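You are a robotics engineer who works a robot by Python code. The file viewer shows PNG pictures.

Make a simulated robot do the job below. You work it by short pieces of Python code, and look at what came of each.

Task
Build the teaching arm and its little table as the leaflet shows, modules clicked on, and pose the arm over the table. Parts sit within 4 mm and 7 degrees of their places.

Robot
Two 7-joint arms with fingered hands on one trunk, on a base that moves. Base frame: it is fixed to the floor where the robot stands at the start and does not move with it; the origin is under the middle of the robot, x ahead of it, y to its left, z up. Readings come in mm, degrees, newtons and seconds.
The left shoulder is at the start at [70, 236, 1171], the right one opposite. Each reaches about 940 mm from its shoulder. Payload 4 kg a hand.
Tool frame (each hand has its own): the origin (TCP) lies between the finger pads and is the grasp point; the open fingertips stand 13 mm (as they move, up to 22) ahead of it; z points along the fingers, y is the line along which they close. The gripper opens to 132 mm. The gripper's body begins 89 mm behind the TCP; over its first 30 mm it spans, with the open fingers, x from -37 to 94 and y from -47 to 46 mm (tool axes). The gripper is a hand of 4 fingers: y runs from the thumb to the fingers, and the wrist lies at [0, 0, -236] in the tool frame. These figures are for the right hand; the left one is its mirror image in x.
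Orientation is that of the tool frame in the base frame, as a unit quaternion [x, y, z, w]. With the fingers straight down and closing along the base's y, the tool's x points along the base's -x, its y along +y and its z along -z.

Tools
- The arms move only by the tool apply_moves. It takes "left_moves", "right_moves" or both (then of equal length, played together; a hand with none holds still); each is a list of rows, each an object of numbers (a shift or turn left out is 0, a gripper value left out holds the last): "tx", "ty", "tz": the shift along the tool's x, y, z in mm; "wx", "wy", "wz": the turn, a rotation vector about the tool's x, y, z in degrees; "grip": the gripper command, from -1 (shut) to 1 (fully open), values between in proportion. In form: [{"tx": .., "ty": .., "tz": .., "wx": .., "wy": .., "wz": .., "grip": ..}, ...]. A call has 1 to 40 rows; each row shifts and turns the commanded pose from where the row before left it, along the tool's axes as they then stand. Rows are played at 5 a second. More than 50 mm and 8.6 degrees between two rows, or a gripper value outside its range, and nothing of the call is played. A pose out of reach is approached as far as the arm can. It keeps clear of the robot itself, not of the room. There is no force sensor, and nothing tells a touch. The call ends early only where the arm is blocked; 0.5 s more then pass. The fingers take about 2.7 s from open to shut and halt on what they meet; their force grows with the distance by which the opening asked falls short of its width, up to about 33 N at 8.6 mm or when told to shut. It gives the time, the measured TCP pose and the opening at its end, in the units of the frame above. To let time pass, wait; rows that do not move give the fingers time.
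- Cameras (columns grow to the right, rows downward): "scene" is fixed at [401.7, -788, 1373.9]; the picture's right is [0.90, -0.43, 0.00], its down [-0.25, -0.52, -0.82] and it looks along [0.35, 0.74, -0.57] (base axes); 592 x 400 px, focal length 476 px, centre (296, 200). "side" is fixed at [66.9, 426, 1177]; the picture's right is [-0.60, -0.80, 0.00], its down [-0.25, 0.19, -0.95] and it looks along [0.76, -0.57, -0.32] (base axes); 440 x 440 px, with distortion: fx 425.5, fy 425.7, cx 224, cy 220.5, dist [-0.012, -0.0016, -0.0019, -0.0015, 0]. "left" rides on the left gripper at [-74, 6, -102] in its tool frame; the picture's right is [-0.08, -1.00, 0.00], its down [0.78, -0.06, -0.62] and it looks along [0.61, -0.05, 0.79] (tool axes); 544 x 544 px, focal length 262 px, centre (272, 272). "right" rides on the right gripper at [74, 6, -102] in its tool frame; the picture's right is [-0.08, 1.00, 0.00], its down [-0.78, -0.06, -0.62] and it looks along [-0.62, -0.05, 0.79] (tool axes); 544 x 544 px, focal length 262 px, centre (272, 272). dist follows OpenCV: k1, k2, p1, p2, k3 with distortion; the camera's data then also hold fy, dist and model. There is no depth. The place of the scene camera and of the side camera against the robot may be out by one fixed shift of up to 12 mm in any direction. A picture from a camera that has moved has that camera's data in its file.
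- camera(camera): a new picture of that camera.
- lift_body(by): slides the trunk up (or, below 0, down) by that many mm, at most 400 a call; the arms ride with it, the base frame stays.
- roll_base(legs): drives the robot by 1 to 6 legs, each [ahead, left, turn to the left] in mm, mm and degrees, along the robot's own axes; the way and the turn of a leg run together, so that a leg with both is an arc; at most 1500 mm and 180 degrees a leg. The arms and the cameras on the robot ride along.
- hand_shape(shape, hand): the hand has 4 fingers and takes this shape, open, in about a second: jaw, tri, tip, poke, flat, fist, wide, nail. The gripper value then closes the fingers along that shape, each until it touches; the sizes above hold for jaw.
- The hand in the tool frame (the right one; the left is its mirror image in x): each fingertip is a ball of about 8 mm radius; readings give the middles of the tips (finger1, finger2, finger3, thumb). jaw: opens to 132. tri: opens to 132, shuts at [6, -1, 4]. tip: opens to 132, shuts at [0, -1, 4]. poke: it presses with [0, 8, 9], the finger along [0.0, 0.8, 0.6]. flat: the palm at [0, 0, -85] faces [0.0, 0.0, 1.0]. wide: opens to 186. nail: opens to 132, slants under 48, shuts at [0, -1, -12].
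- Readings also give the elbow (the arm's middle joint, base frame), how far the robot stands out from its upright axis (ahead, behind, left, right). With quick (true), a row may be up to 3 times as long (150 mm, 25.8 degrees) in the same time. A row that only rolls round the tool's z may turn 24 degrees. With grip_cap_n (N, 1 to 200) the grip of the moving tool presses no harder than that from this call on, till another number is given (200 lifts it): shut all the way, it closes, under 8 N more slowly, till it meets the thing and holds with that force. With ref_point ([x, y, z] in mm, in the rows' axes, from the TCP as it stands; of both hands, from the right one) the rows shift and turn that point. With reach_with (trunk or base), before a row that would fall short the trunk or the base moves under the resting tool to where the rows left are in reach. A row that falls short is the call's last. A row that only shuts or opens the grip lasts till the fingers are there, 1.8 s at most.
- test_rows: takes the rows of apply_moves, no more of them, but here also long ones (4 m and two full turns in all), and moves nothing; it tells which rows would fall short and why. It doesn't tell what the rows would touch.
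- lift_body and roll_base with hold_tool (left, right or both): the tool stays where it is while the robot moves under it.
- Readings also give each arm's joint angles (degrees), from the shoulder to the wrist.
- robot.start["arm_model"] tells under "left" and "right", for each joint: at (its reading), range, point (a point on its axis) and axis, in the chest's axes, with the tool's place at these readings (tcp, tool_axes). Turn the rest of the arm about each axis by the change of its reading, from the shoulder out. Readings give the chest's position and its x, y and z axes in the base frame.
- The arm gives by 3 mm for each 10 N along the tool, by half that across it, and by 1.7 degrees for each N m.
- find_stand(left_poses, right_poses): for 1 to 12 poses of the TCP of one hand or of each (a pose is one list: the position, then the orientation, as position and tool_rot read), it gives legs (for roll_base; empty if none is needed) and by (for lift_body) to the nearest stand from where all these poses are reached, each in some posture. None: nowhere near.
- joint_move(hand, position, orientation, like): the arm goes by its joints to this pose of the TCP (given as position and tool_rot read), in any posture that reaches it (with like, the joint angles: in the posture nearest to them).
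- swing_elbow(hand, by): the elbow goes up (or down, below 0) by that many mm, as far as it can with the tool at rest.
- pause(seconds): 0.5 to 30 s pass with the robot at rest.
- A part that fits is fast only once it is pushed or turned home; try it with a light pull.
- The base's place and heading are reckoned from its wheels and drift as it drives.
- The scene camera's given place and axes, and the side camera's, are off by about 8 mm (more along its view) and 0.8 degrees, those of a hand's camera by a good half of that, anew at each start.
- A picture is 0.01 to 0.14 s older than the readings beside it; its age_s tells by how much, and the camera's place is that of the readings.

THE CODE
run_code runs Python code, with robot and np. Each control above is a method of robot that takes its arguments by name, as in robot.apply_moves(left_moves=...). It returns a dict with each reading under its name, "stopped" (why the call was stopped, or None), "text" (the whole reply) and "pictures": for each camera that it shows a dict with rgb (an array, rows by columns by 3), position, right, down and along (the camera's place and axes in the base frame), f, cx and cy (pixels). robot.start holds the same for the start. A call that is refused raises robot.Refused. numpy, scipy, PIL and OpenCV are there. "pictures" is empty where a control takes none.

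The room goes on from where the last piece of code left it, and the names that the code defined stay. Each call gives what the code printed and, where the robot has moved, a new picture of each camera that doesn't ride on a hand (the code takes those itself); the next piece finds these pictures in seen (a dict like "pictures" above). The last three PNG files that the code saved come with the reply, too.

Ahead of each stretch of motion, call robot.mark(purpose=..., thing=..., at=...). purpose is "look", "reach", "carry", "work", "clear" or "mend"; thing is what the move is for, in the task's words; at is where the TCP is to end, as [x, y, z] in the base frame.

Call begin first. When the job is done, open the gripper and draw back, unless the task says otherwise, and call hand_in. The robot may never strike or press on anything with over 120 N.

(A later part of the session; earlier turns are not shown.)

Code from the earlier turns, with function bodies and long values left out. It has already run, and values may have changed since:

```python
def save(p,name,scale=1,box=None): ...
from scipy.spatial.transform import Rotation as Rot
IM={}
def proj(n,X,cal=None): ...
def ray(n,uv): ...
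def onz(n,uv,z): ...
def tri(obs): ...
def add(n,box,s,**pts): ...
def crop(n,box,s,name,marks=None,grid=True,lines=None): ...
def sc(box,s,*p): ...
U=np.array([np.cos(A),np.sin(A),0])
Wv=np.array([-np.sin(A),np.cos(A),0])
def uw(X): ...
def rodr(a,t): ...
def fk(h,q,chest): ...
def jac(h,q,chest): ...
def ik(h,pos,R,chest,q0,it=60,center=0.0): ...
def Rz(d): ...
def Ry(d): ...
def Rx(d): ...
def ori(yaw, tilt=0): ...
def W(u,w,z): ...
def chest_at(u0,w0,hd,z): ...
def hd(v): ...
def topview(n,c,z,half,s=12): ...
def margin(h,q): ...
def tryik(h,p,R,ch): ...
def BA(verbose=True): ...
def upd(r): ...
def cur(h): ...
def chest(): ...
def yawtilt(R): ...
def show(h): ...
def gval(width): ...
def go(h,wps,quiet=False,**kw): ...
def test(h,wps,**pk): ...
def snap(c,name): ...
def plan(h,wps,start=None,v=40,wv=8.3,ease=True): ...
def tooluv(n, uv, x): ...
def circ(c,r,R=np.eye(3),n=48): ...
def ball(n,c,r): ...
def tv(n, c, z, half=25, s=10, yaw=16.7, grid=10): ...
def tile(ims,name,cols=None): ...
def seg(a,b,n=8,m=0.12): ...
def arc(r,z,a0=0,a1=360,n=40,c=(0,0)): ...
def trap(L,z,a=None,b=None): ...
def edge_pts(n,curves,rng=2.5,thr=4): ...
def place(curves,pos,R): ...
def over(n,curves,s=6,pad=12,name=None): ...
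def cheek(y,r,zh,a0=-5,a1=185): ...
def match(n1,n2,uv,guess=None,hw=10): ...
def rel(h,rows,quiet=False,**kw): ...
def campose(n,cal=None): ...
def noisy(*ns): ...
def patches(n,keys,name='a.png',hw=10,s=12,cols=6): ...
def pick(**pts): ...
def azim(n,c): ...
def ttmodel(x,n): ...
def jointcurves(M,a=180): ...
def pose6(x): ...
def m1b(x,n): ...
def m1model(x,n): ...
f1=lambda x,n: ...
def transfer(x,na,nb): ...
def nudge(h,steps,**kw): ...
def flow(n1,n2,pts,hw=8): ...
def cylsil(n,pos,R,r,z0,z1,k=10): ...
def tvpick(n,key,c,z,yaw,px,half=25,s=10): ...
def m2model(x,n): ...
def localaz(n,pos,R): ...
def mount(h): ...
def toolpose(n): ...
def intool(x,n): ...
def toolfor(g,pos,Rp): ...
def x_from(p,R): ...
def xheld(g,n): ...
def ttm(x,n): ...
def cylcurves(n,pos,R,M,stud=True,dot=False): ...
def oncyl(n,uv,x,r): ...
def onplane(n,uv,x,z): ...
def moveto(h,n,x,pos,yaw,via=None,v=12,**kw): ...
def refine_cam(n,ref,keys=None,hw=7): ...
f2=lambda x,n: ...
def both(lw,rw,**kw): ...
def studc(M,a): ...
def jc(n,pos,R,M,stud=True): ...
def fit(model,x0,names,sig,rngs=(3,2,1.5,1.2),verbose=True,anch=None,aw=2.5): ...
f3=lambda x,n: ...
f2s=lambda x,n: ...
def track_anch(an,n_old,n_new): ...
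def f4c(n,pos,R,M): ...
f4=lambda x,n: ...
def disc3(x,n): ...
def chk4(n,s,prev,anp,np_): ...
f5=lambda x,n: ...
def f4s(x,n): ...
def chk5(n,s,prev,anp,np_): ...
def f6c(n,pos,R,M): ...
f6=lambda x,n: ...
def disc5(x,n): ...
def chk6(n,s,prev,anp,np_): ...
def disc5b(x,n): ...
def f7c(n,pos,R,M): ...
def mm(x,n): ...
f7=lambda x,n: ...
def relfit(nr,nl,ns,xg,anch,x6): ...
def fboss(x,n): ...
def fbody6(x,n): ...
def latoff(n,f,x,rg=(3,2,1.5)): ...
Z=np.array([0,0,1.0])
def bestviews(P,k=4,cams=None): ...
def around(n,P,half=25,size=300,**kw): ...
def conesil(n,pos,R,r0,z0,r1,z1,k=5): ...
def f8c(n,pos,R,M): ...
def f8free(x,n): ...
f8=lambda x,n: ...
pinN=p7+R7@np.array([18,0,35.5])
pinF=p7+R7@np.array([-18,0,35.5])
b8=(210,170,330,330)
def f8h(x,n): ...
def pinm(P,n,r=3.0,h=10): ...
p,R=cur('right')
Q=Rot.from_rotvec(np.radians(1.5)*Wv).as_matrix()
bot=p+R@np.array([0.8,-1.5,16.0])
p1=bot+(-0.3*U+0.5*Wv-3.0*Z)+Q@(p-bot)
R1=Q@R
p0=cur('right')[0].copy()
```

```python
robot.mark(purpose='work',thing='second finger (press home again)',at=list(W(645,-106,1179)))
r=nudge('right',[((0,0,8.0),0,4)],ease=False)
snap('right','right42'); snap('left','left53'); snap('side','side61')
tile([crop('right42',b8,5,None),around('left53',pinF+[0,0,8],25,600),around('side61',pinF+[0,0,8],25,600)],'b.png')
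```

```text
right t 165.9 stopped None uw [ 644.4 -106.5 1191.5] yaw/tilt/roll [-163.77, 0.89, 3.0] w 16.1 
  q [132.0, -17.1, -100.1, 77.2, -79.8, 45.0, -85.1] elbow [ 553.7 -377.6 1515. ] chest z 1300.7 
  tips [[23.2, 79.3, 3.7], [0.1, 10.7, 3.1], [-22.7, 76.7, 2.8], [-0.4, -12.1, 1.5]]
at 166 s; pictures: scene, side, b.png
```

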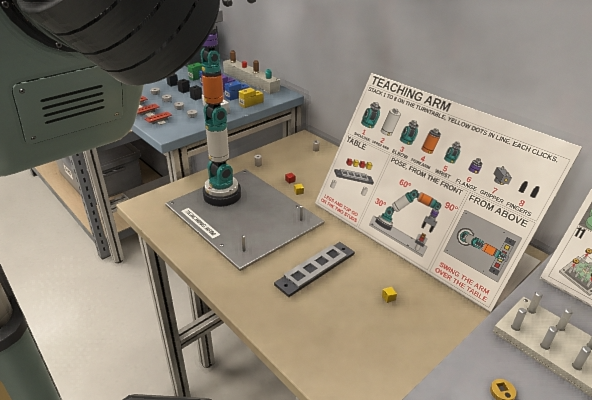

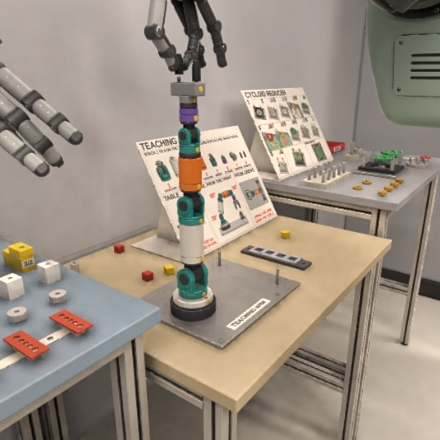

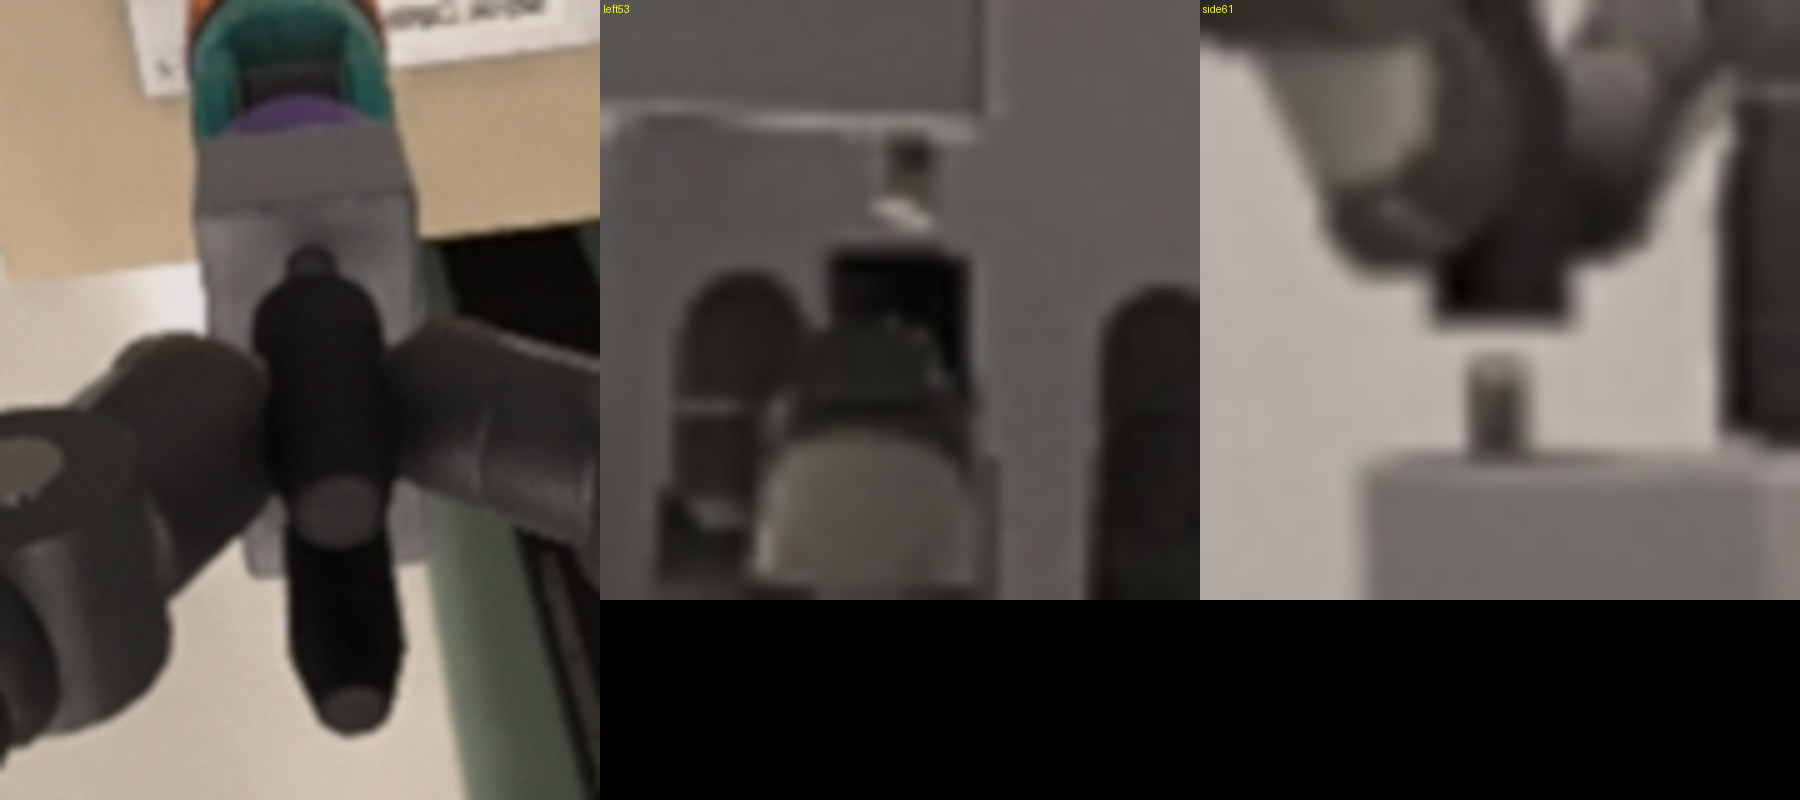

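```python
p0=cur('right')[0].copy()
r=nudge('right',[((0,0,-12.6),0,3.2),((0,0,-4.0),0,1.35)],ease=False); print('press',cur('right')[0]-p0)
snap('right','right43'); snap('side','side62')
r=nudge('right',[((0,0,6.8),0,2.5)]); print('pull',cur('right')[0]-p0)
snap('right','right44'); snap('left','left54'); snap('side','side63')
tile([crop(n,(210,180,330,345),3.6,None) for n in ['right40','right41','right43','right44']]+[around(n,pinF+[0,0,8],25,432) for n in ['side59','side60','side62','side63']],'a.png',4)
for key,uv in dict(top=(276.5,272.5),first=(282,329)).items():
    print(key,[np.round(match('right40',n,np.array(uv),np.array(uv),8)-uv,2).tolist() for n in ['right43','right44']])
```

```text
right t 167.5 stopped None uw [ 645.6 -105.5 1178.6] yaw/tilt/roll [-163.88, 0.89, 3.0] w 16.2 
  q [132.2, -17.0, -102.2, 79.1, -75.8, 45.2, -82.2] elbow [ 555.7 -379.1 1513.3] chest z 1301.2 
  tips [[22.9, 78.1, 4.1], [0.1, 10.7, 3.1], [-22.7, 76.7, 2.8], [-0.4, -12.1, 1.5]]
press [  0.9   1.3 -12.9]
right t 168.7 stopped None uw [ 644.2 -105.9 1183.5] yaw/tilt/roll [-163.77, 0.78, 3.01] w 15.7 
  q [132.7, -17.2, -102.1, 78.8, -76.1, 45.8, -82.6] elbow [ 551.1 -378.1 1514.8] chest z 1301.1 
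  tips [[22.9, 78.1, 4.1], [0.1, 10.7, 3.1], [-22.7, 76.7, 2.8], [-0.4, -12.1, 1.5]]
pull [-0.3  0.5 -8. ]
top [[0.18, 0.68], [-0.04, -0.02]]
first [[0.3, 1.6], [-0.29, -3.53]]
at 169 s; pictures: scene, side, a.png
```

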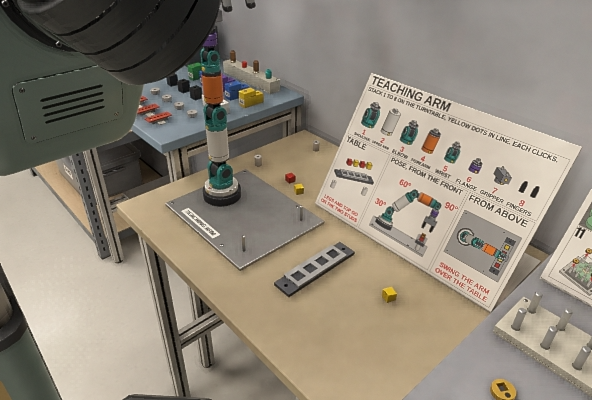

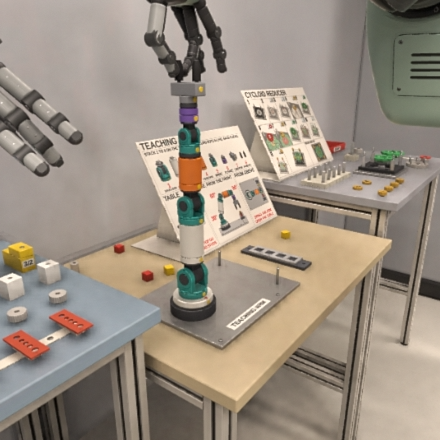

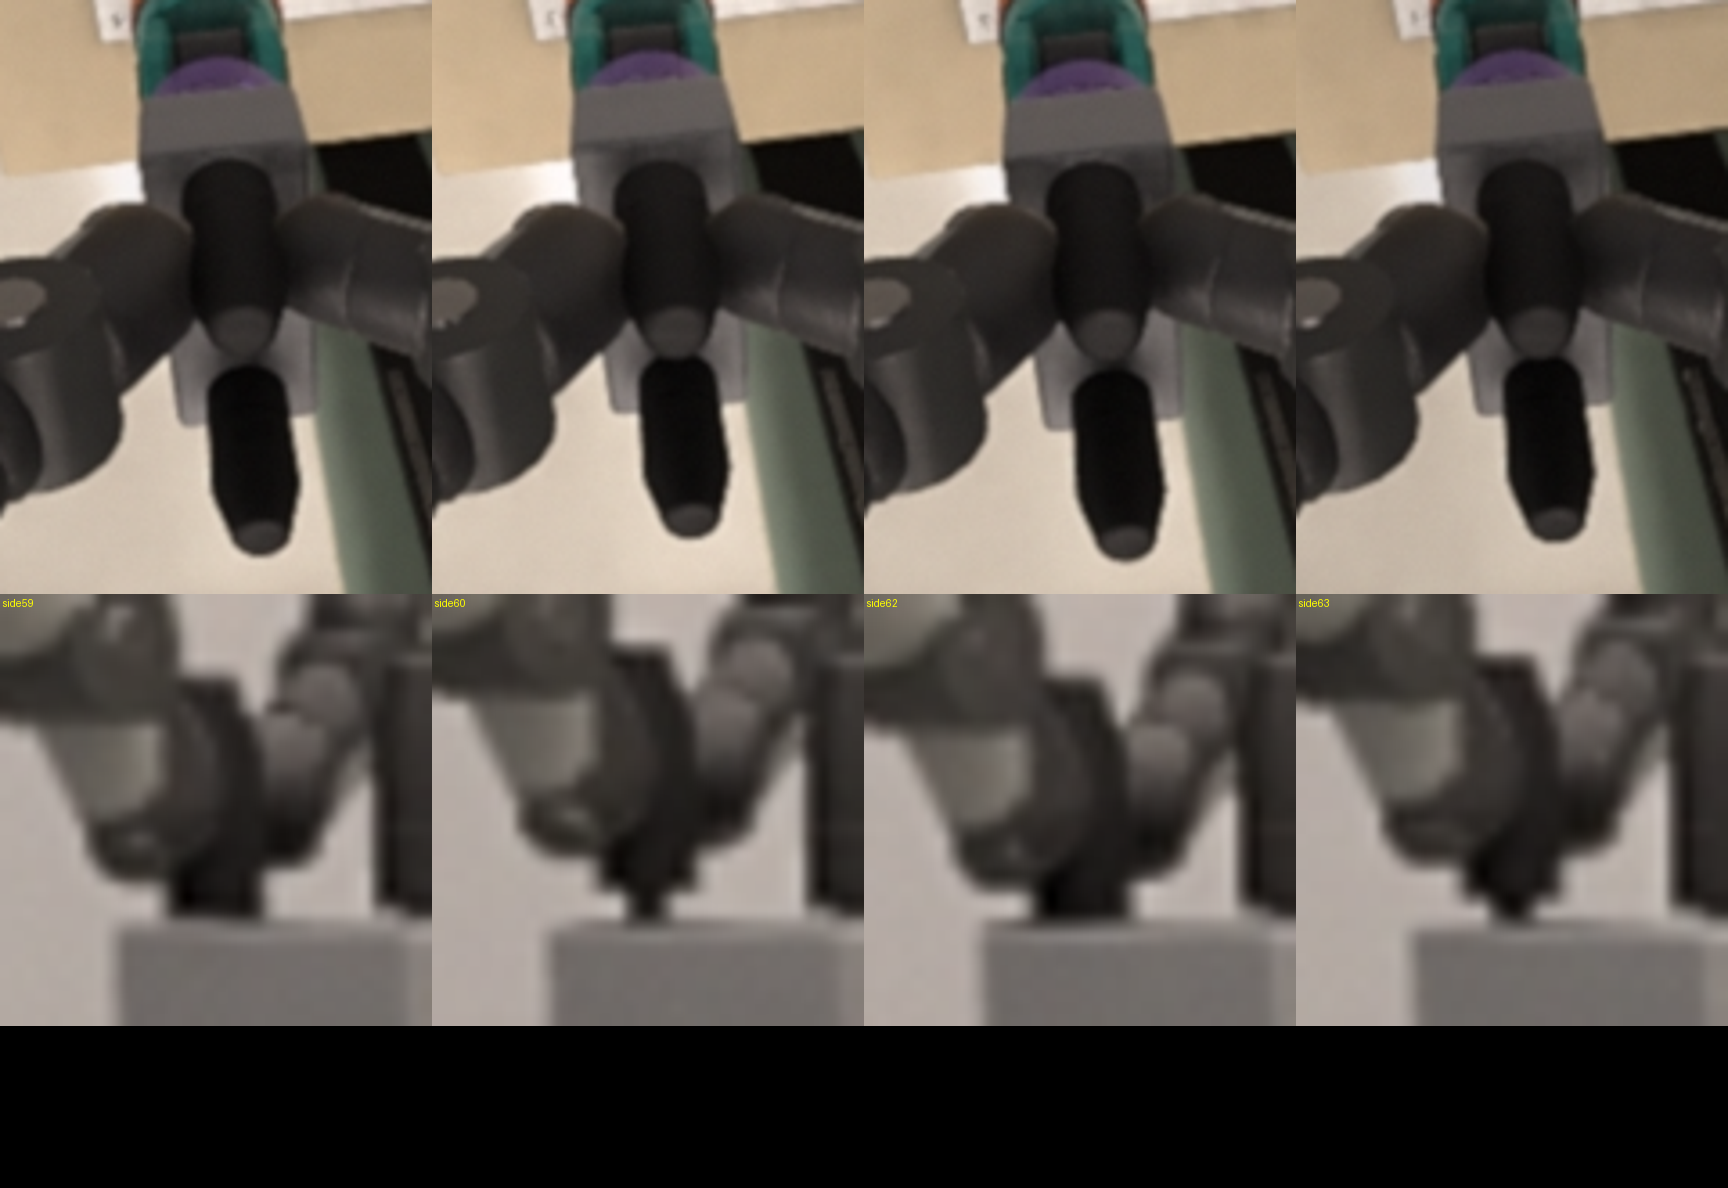

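```python
import linecache,re
print(IM['right44'][1].keys())
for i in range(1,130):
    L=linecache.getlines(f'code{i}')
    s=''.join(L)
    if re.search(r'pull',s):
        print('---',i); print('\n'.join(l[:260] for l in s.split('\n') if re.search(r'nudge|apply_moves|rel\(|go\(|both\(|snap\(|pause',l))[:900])
```

```text
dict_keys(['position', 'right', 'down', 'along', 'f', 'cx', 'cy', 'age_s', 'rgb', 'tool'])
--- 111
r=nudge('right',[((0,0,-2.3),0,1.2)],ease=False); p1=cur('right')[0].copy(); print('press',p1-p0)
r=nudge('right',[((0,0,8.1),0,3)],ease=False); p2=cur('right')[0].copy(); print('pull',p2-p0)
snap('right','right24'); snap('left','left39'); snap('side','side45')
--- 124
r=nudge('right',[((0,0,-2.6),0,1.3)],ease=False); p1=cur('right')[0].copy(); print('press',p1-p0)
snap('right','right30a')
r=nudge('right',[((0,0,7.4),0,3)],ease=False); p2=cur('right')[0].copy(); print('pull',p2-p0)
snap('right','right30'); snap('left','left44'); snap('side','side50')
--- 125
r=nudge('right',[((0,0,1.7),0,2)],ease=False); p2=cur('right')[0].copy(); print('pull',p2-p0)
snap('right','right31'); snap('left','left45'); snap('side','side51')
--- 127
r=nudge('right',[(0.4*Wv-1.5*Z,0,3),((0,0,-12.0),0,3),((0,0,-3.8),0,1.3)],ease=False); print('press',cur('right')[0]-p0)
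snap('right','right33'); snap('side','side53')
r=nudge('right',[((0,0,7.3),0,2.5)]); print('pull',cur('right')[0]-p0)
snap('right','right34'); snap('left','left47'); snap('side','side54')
at 169 s; pictures: none, as the robot has not moved
```

```python
def hold(n): return [dict(tx=0.0) for _ in range(n)]
def vrows(h,dz,v):
    p,R=cur(h); return plan(h,[(p+dz*Z,None,None,v)],ease=False)[0]
robot.mark(purpose='work',thing='second finger (press home again)',at=list(W(645,-106,1179)))
rows=vrows('right',8.6,4.4)+hold(1)+vrows('right',-12.7,3.2)+vrows('right',-5.0,1.7)+hold(2)
r=upd(robot.apply_moves(right_moves=rows)); show('right')
snap('right','right45'); snap('side','side64')
r=upd(robot.apply_moves(right_moves=vrows('right',8.0,2.7)+hold(2))); show('right')
snap('right','right46'); snap('left','left55'); snap('side','side65')
tile([crop(n,(210,180,330,345),3.6,None) for n in ['right43','right44','right45','right46']]+[around(n,pinF+[0,0,8],25,432) for n in ['side62','side63','side64','side65']],'a.png',4)
for key,uv in dict(top=(276.5,272.5),first=(282,329)).items():
    print(key,[np.round(match('right40',n,np.array(uv),np.array(uv),8)-uv,2).tolist() for n in ['right45','right46']])
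```

```text
right t 171.2 stopped None uw [ 644.5 -106.4 1178.4] yaw/tilt/roll [-163.88, 0.76, 2.9] w 16.2 
  q [132.3, -17.1, -102.5, 79.2, -75.4, 45.2, -82.0] elbow [ 552.9 -378.3 1514.8] chest z 1301.3 
  tips [[22.9, 78.1, 4.1], [0.1, 10.7, 3.1], [-22.7, 76.7, 2.8], [-0.4, -12.1, 1.5]]
right t 172.3 stopped None uw [ 643.4 -105.6 1180.3] yaw/tilt/roll [-163.76, 0.91, 3.11] w 15.6 
  q [130.6, -17.1, -100.1, 78.0, -79.3, 43.5, -84.0] elbow [ 559.8 -380.3 1506.5] chest z 1299.9 
  tips [[22.9, 78.1, 4.1], [0.1, 10.7, 3.1], [-22.7, 76.7, 2.8], [-0.4, -12.1, 1.5]]
top [[0.1, 0.84], [-0.68, -0.13]]
first [[0.7, 3.01], [-0.56, -0.02]]
at 172 s; pictures: scene, side, a.png
```

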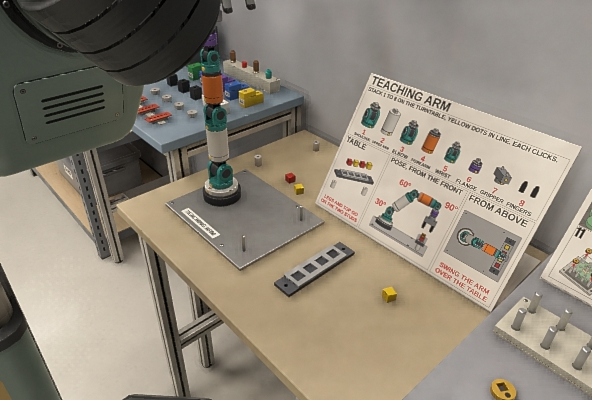

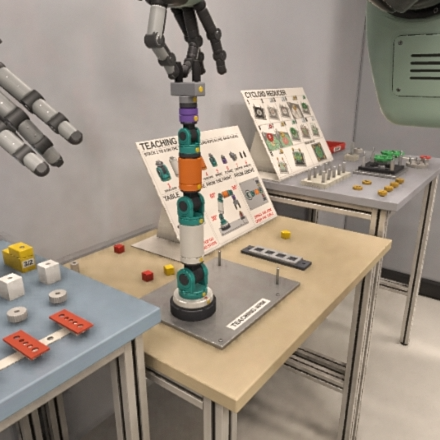

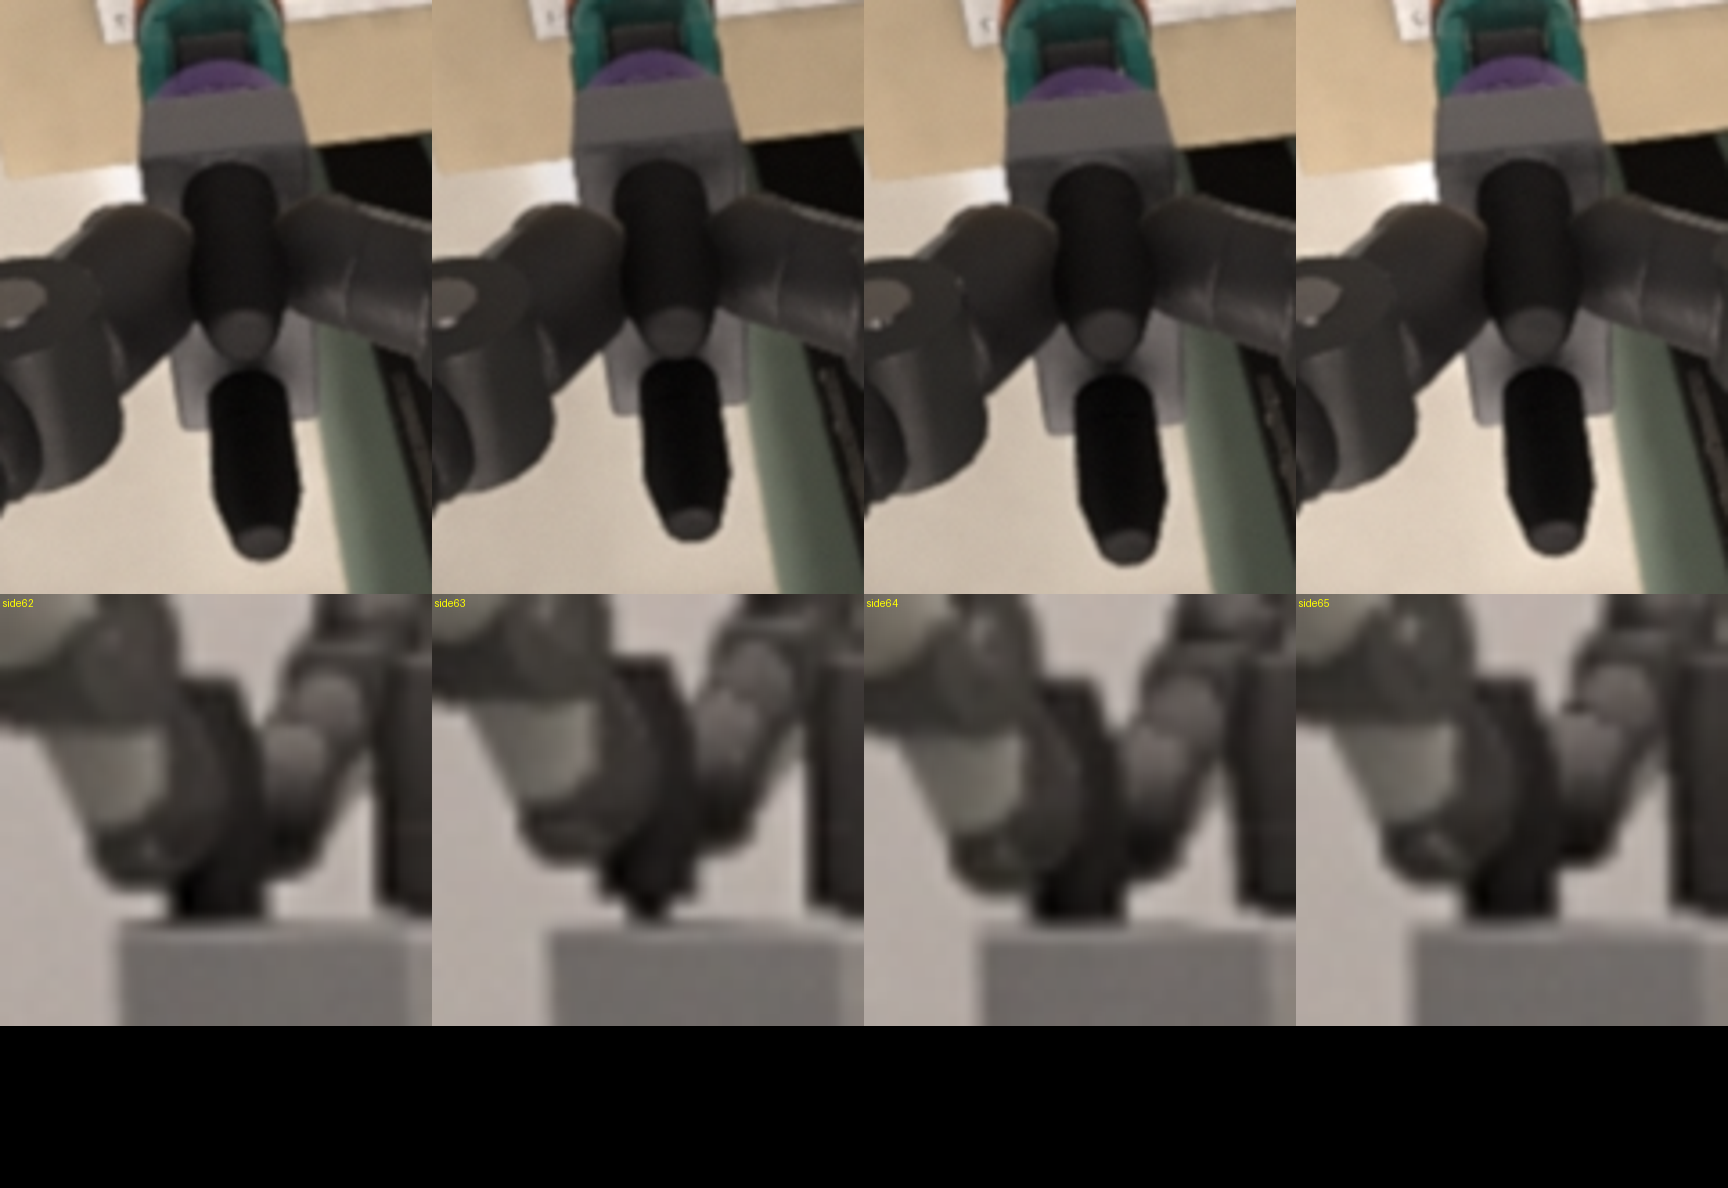

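```python
r=upd(robot.apply_moves(right_moves=vrows('right',1.3,2)+hold(2))); show('right')
snap('right','right47'); snap('left','left56'); snap('side','side66')
tile([crop(n,(210,180,330,345),3.6,None) for n in ['right44','right45','right46','right47']]+[around(n,pinF+[0,0,8],25,432) for n in ['side63','side64','side65','side66']],'a.png',4)
for key,uv in dict(top=(276.5,272.5),first=(282,329)).items():
    print(key,[np.round(match('right40',n,np.array(uv),np.array(uv),8)-uv,2).tolist() for n in ['right46','right47']])
```

```text
right t 173.0 stopped None uw [ 645.3 -104.8 1179.9] yaw/tilt/roll [-163.76, 0.91, 3.11] w 15.5 
  q [130.7, -17.2, -100.3, 77.7, -79.3, 43.7, -84.3] elbow [ 556.3 -377.  1507. ] chest z 1299.9 
  tips [[22.9, 78.1, 4.1], [0.1, 10.7, 3.1], [-22.7, 76.7, 2.8], [-0.4, -12.1, 1.5]]
top [[-0.68, -0.13], [-0.75, -0.2]]
first [[-0.56, -0.02], [-0.56, -0.06]]
at 173 s; pictures: scene, side, a.png
```

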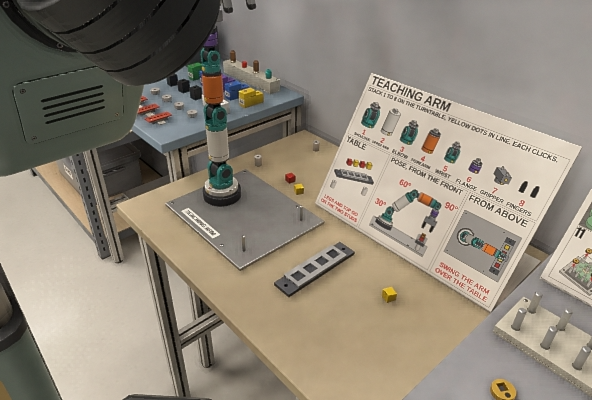

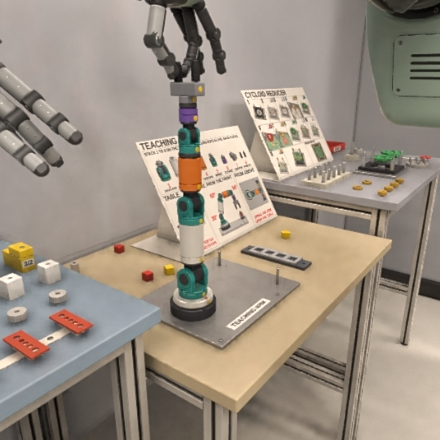

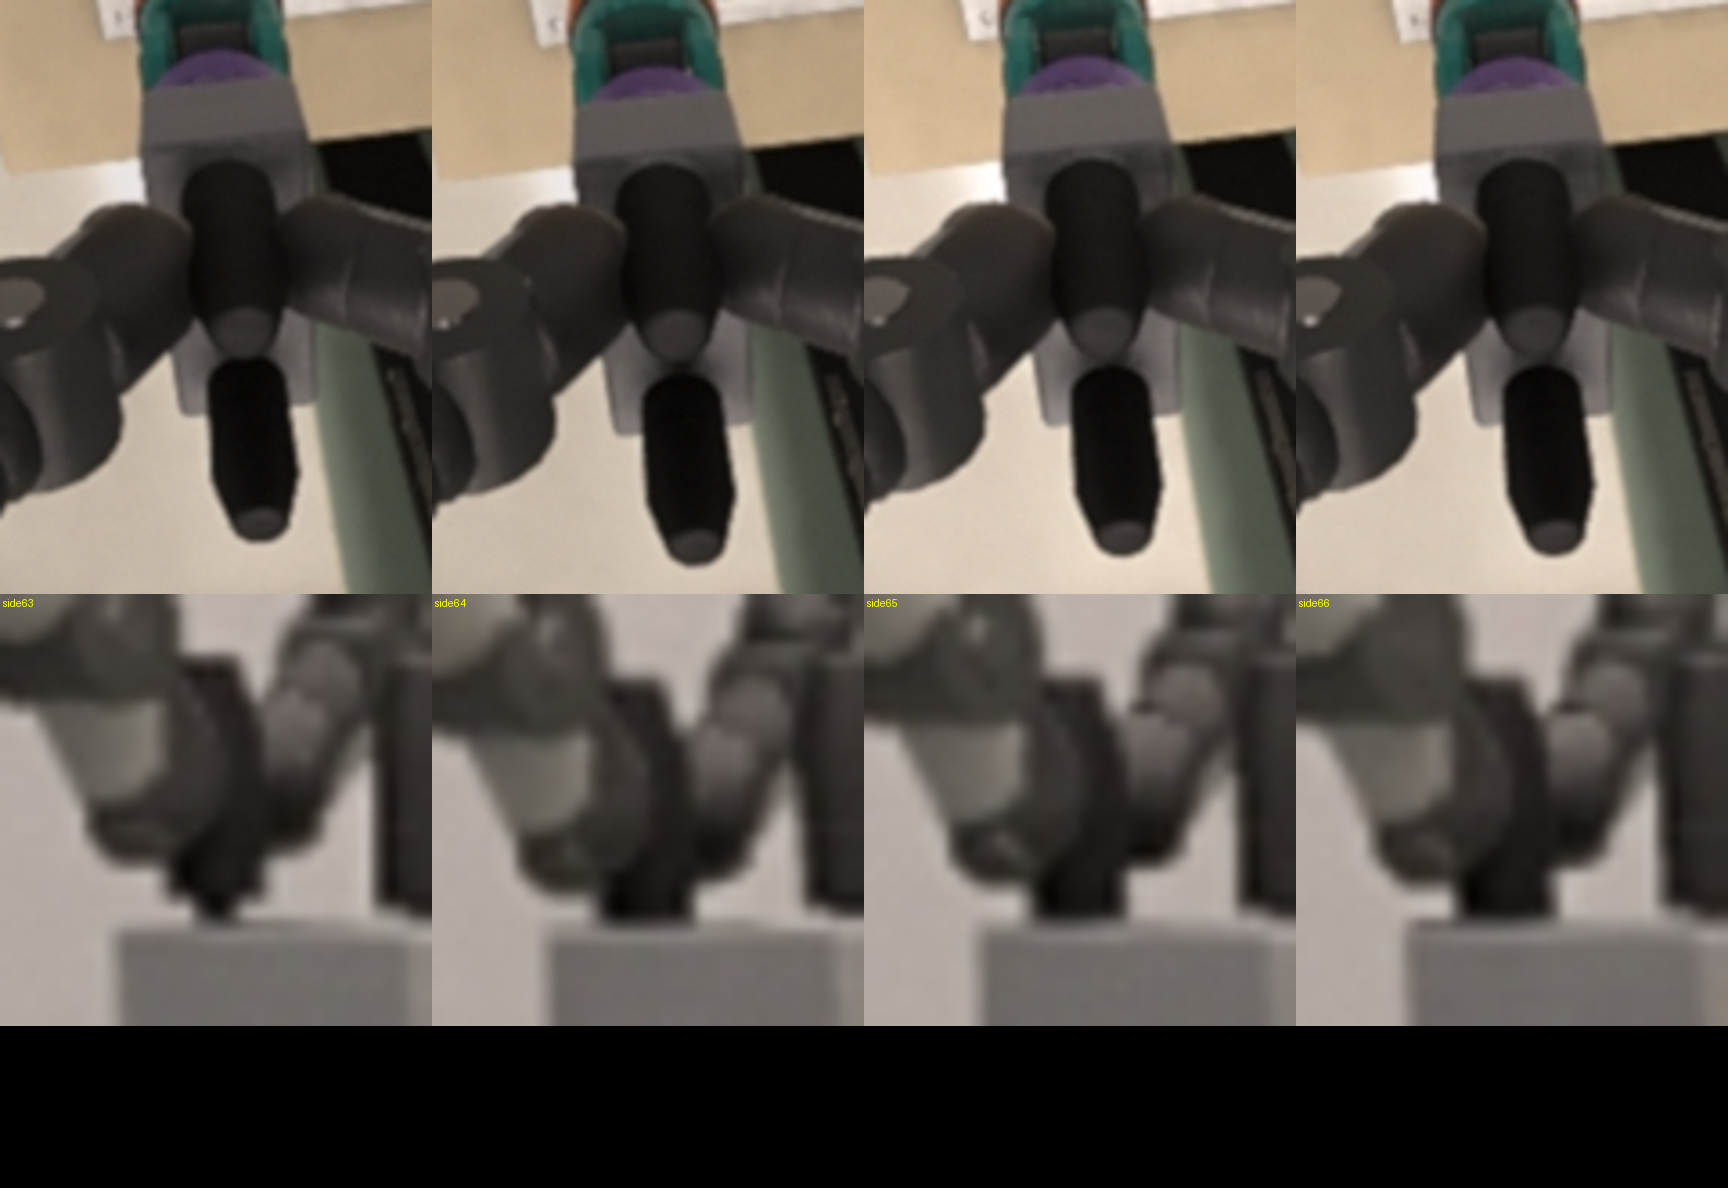

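```python
r=upd(robot.apply_moves(right_moves=vrows('right',-1.0,2)+hold(2)+vrows('right',6.0,2)+hold(2),grip_cap_n=2)); show('right')
snap('right','right48'); snap('left','left57'); snap('side','side67')
tile([crop(n,(210,180,330,345),4,None) for n in ['right47','right48']]+[around(n,pinF+[0,0,8],25,480) for n in ['side66','side67']],'a.png',2)
for key,uv in dict(top=(276.5,272.5),first=(282,329)).items():
    print(key,[np.round(match('right40',n,np.array(uv),np.array(uv),8)-uv,2).tolist() for n in ['right48']])
```

```text
right t 175.1 stopped None uw [ 643.4 -106.7 1185.8] yaw/tilt/roll [-163.77, 0.89, 3.0] w 11.9 
  q [131.3, -17.2, -100.1, 77.3, -79.8, 44.3, -84.8] elbow [ 557.7 -375.4 1509.2] chest z 1299.5 
  tips [[23.1, 92.9, -4.3], [0.6, 12.1, 4.6], [-22.9, 93.0, -4.9], [-0.2, -16.1, 4.7]]
top [[-1.92, -8.85]]
first [[-1.88, -10.04]]
at 175 s; pictures: scene, side, a.png
```

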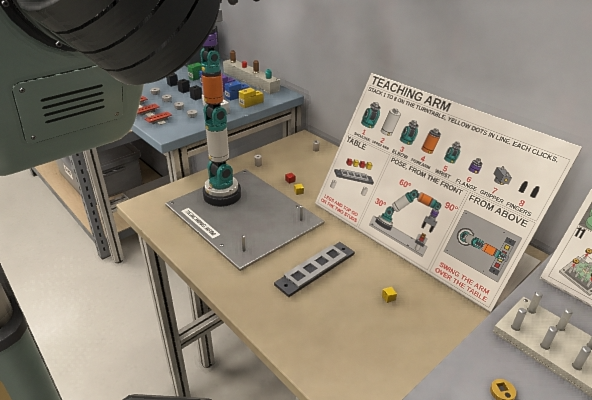

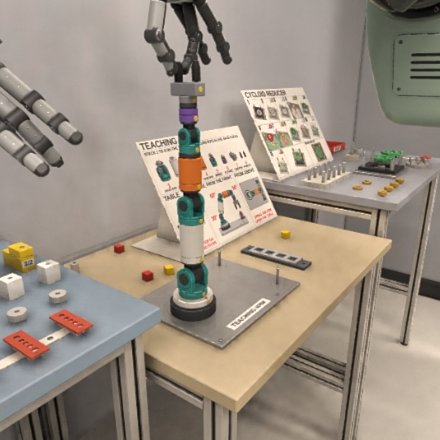

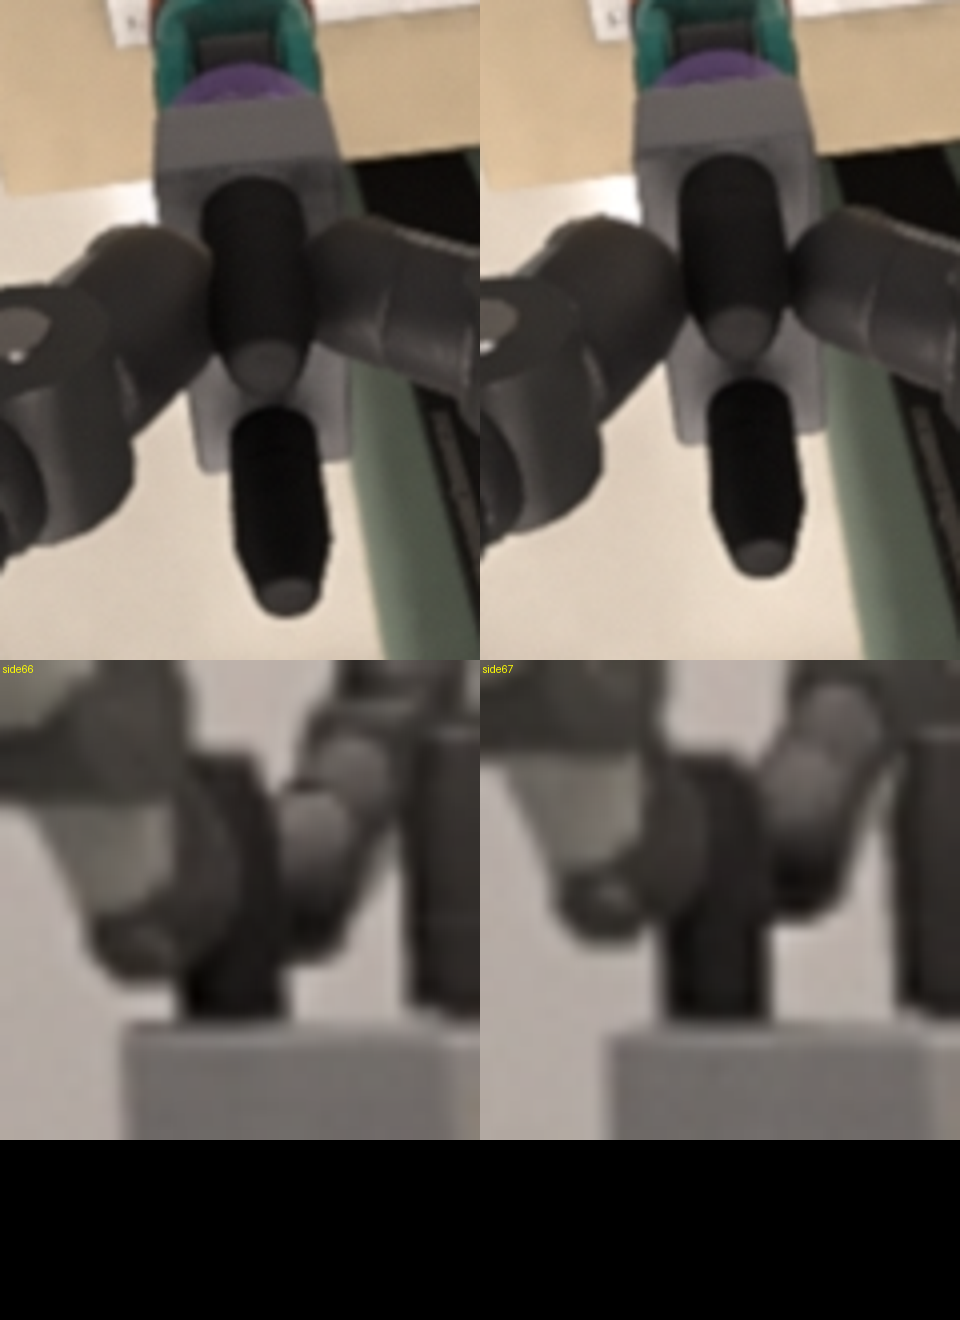

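```python
robot.mark(purpose='work',thing='first finger (light pull check)',at=list(W(607.5,-106.5,1185)))
p,R=cur('right'); p1=p-36*U-6.5*Z
rows=[dict(grip=gval(24))]+plan('right',[(p1,None,None,14)])[0]+[dict(grip=gval(2.5))]
r=upd(robot.apply_moves(right_moves=rows,grip_cap_n=2)); show('right')
snap('right','right49'); snap('side','side68')
tile([crop('right49',(210,150,330,315),4,None),around('side68',pinN+[0,0,8],25,480)],'a.png',2)
```

```text
right t 178.7 stopped None uw [ 608.1 -106.9 1179.9] yaw/tilt/roll [-163.77, 0.89, 3.0] w 10.1 
  q [134.4, -15.6, -99.5, 86.5, -72.3, 45.2, -74.2] elbow [ 547.2 -386.5 1525.2] chest z 1299.7 
  tips [[23.0, 100.2, -9.6], [-0.5, 14.8, 5.4], [-22.7, 99.7, -10.1], [-0.6, -14.7, 3.9]]
at 179 s; pictures: scene, side, a.png
```

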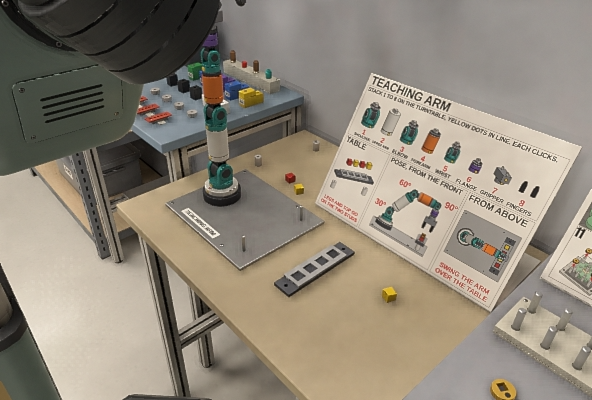

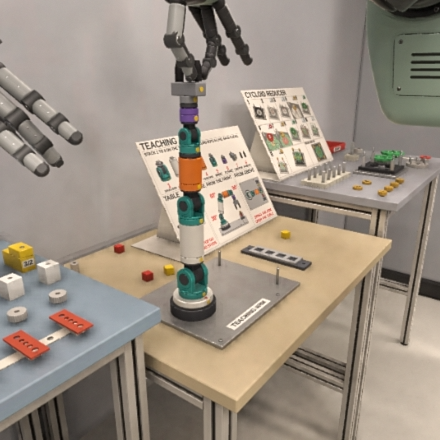

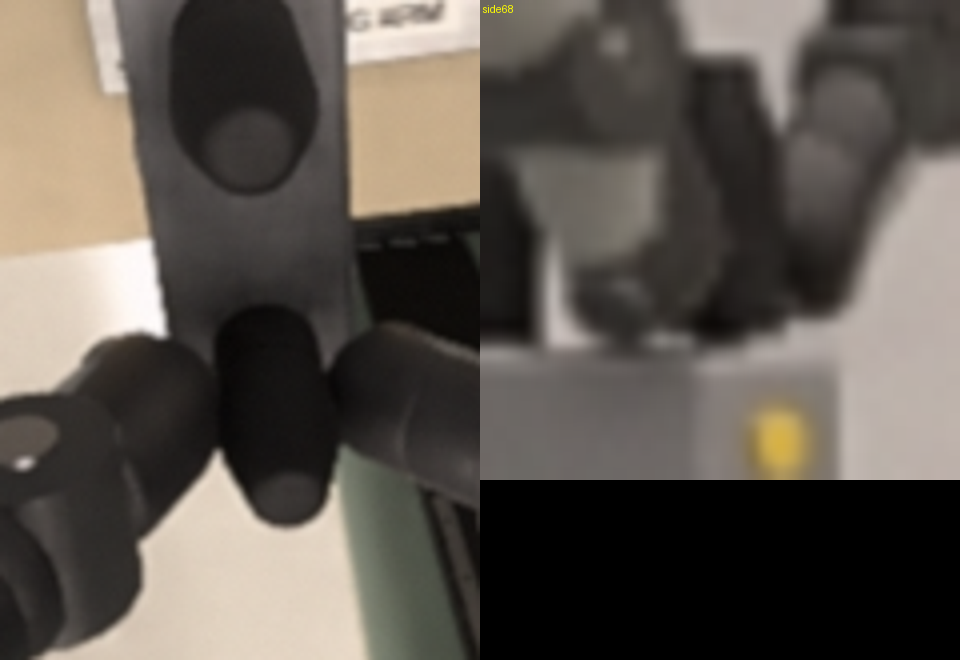

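```python
snap('left','left58'); snap('side','side69'); snap('right','right50')
P=(pinN+pinF)/2+[0,0,8]
tile([around(n,P,38,600) for n in ['side55','side67','side69','left48','left57','left58']],'a.png',3)
tile([crop(n,(210,150,330,315),5,None) for n in ['right34','right50']],'b.png',2)
```

```text
at 179 s; pictures: a.png, b.png
```

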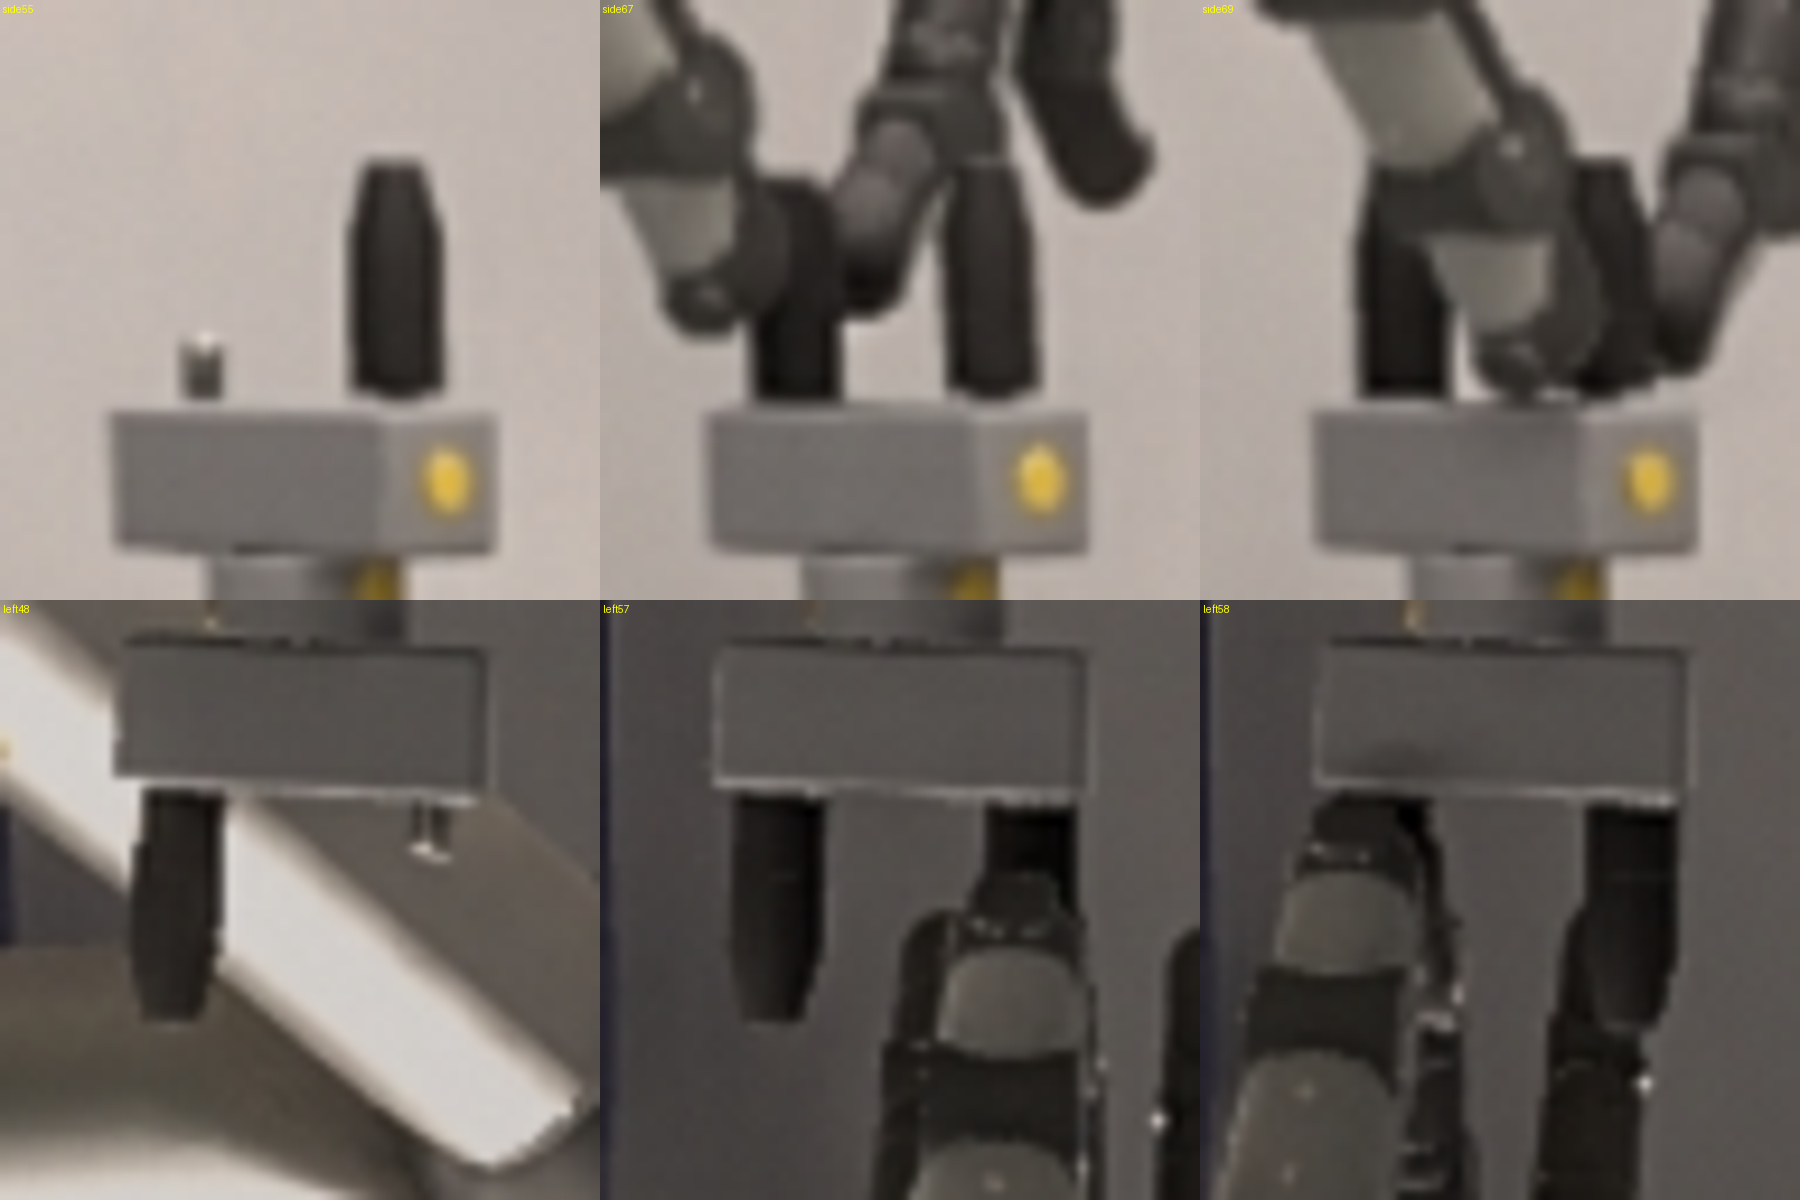

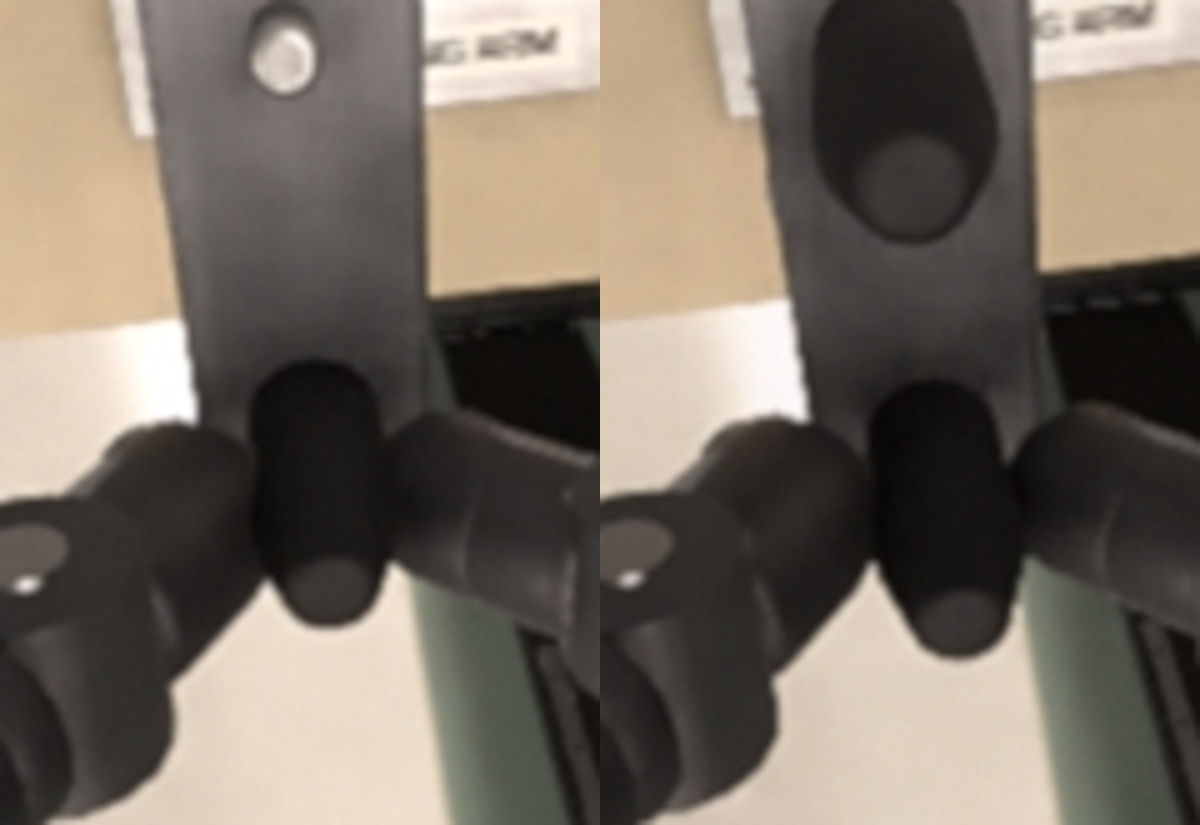

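```python
r=upd(robot.apply_moves(right_moves=vrows('right',6.0,2)+hold(2))); show('right')
snap('right','right51'); snap('left','left59'); snap('side','side70')
tile([crop(n,(210,150,330,315),4,None) for n in ['right50','right51']]+[around(n,P,38,600) for n in ['side69','side70']],'a.png',2)
```

```text
right t 179.8 stopped None uw [ 608.6 -106.4 1186.2] yaw/tilt/roll [-163.76, 1.0, 2.98] w 10.3 
  q [135.2, -15.6, -99.4, 85.9, -72.7, 46.2, -74.8] elbow [ 544.1 -386.8 1529.2] chest z 1299.4 
  tips [[23.1, 95.1, -7.3], [-0.7, 14.8, 4.5], [-22.6, 98.1, -8.0], [-0.6, -14.7, 3.9]]
at 180 s; pictures: scene, side, a.png
```

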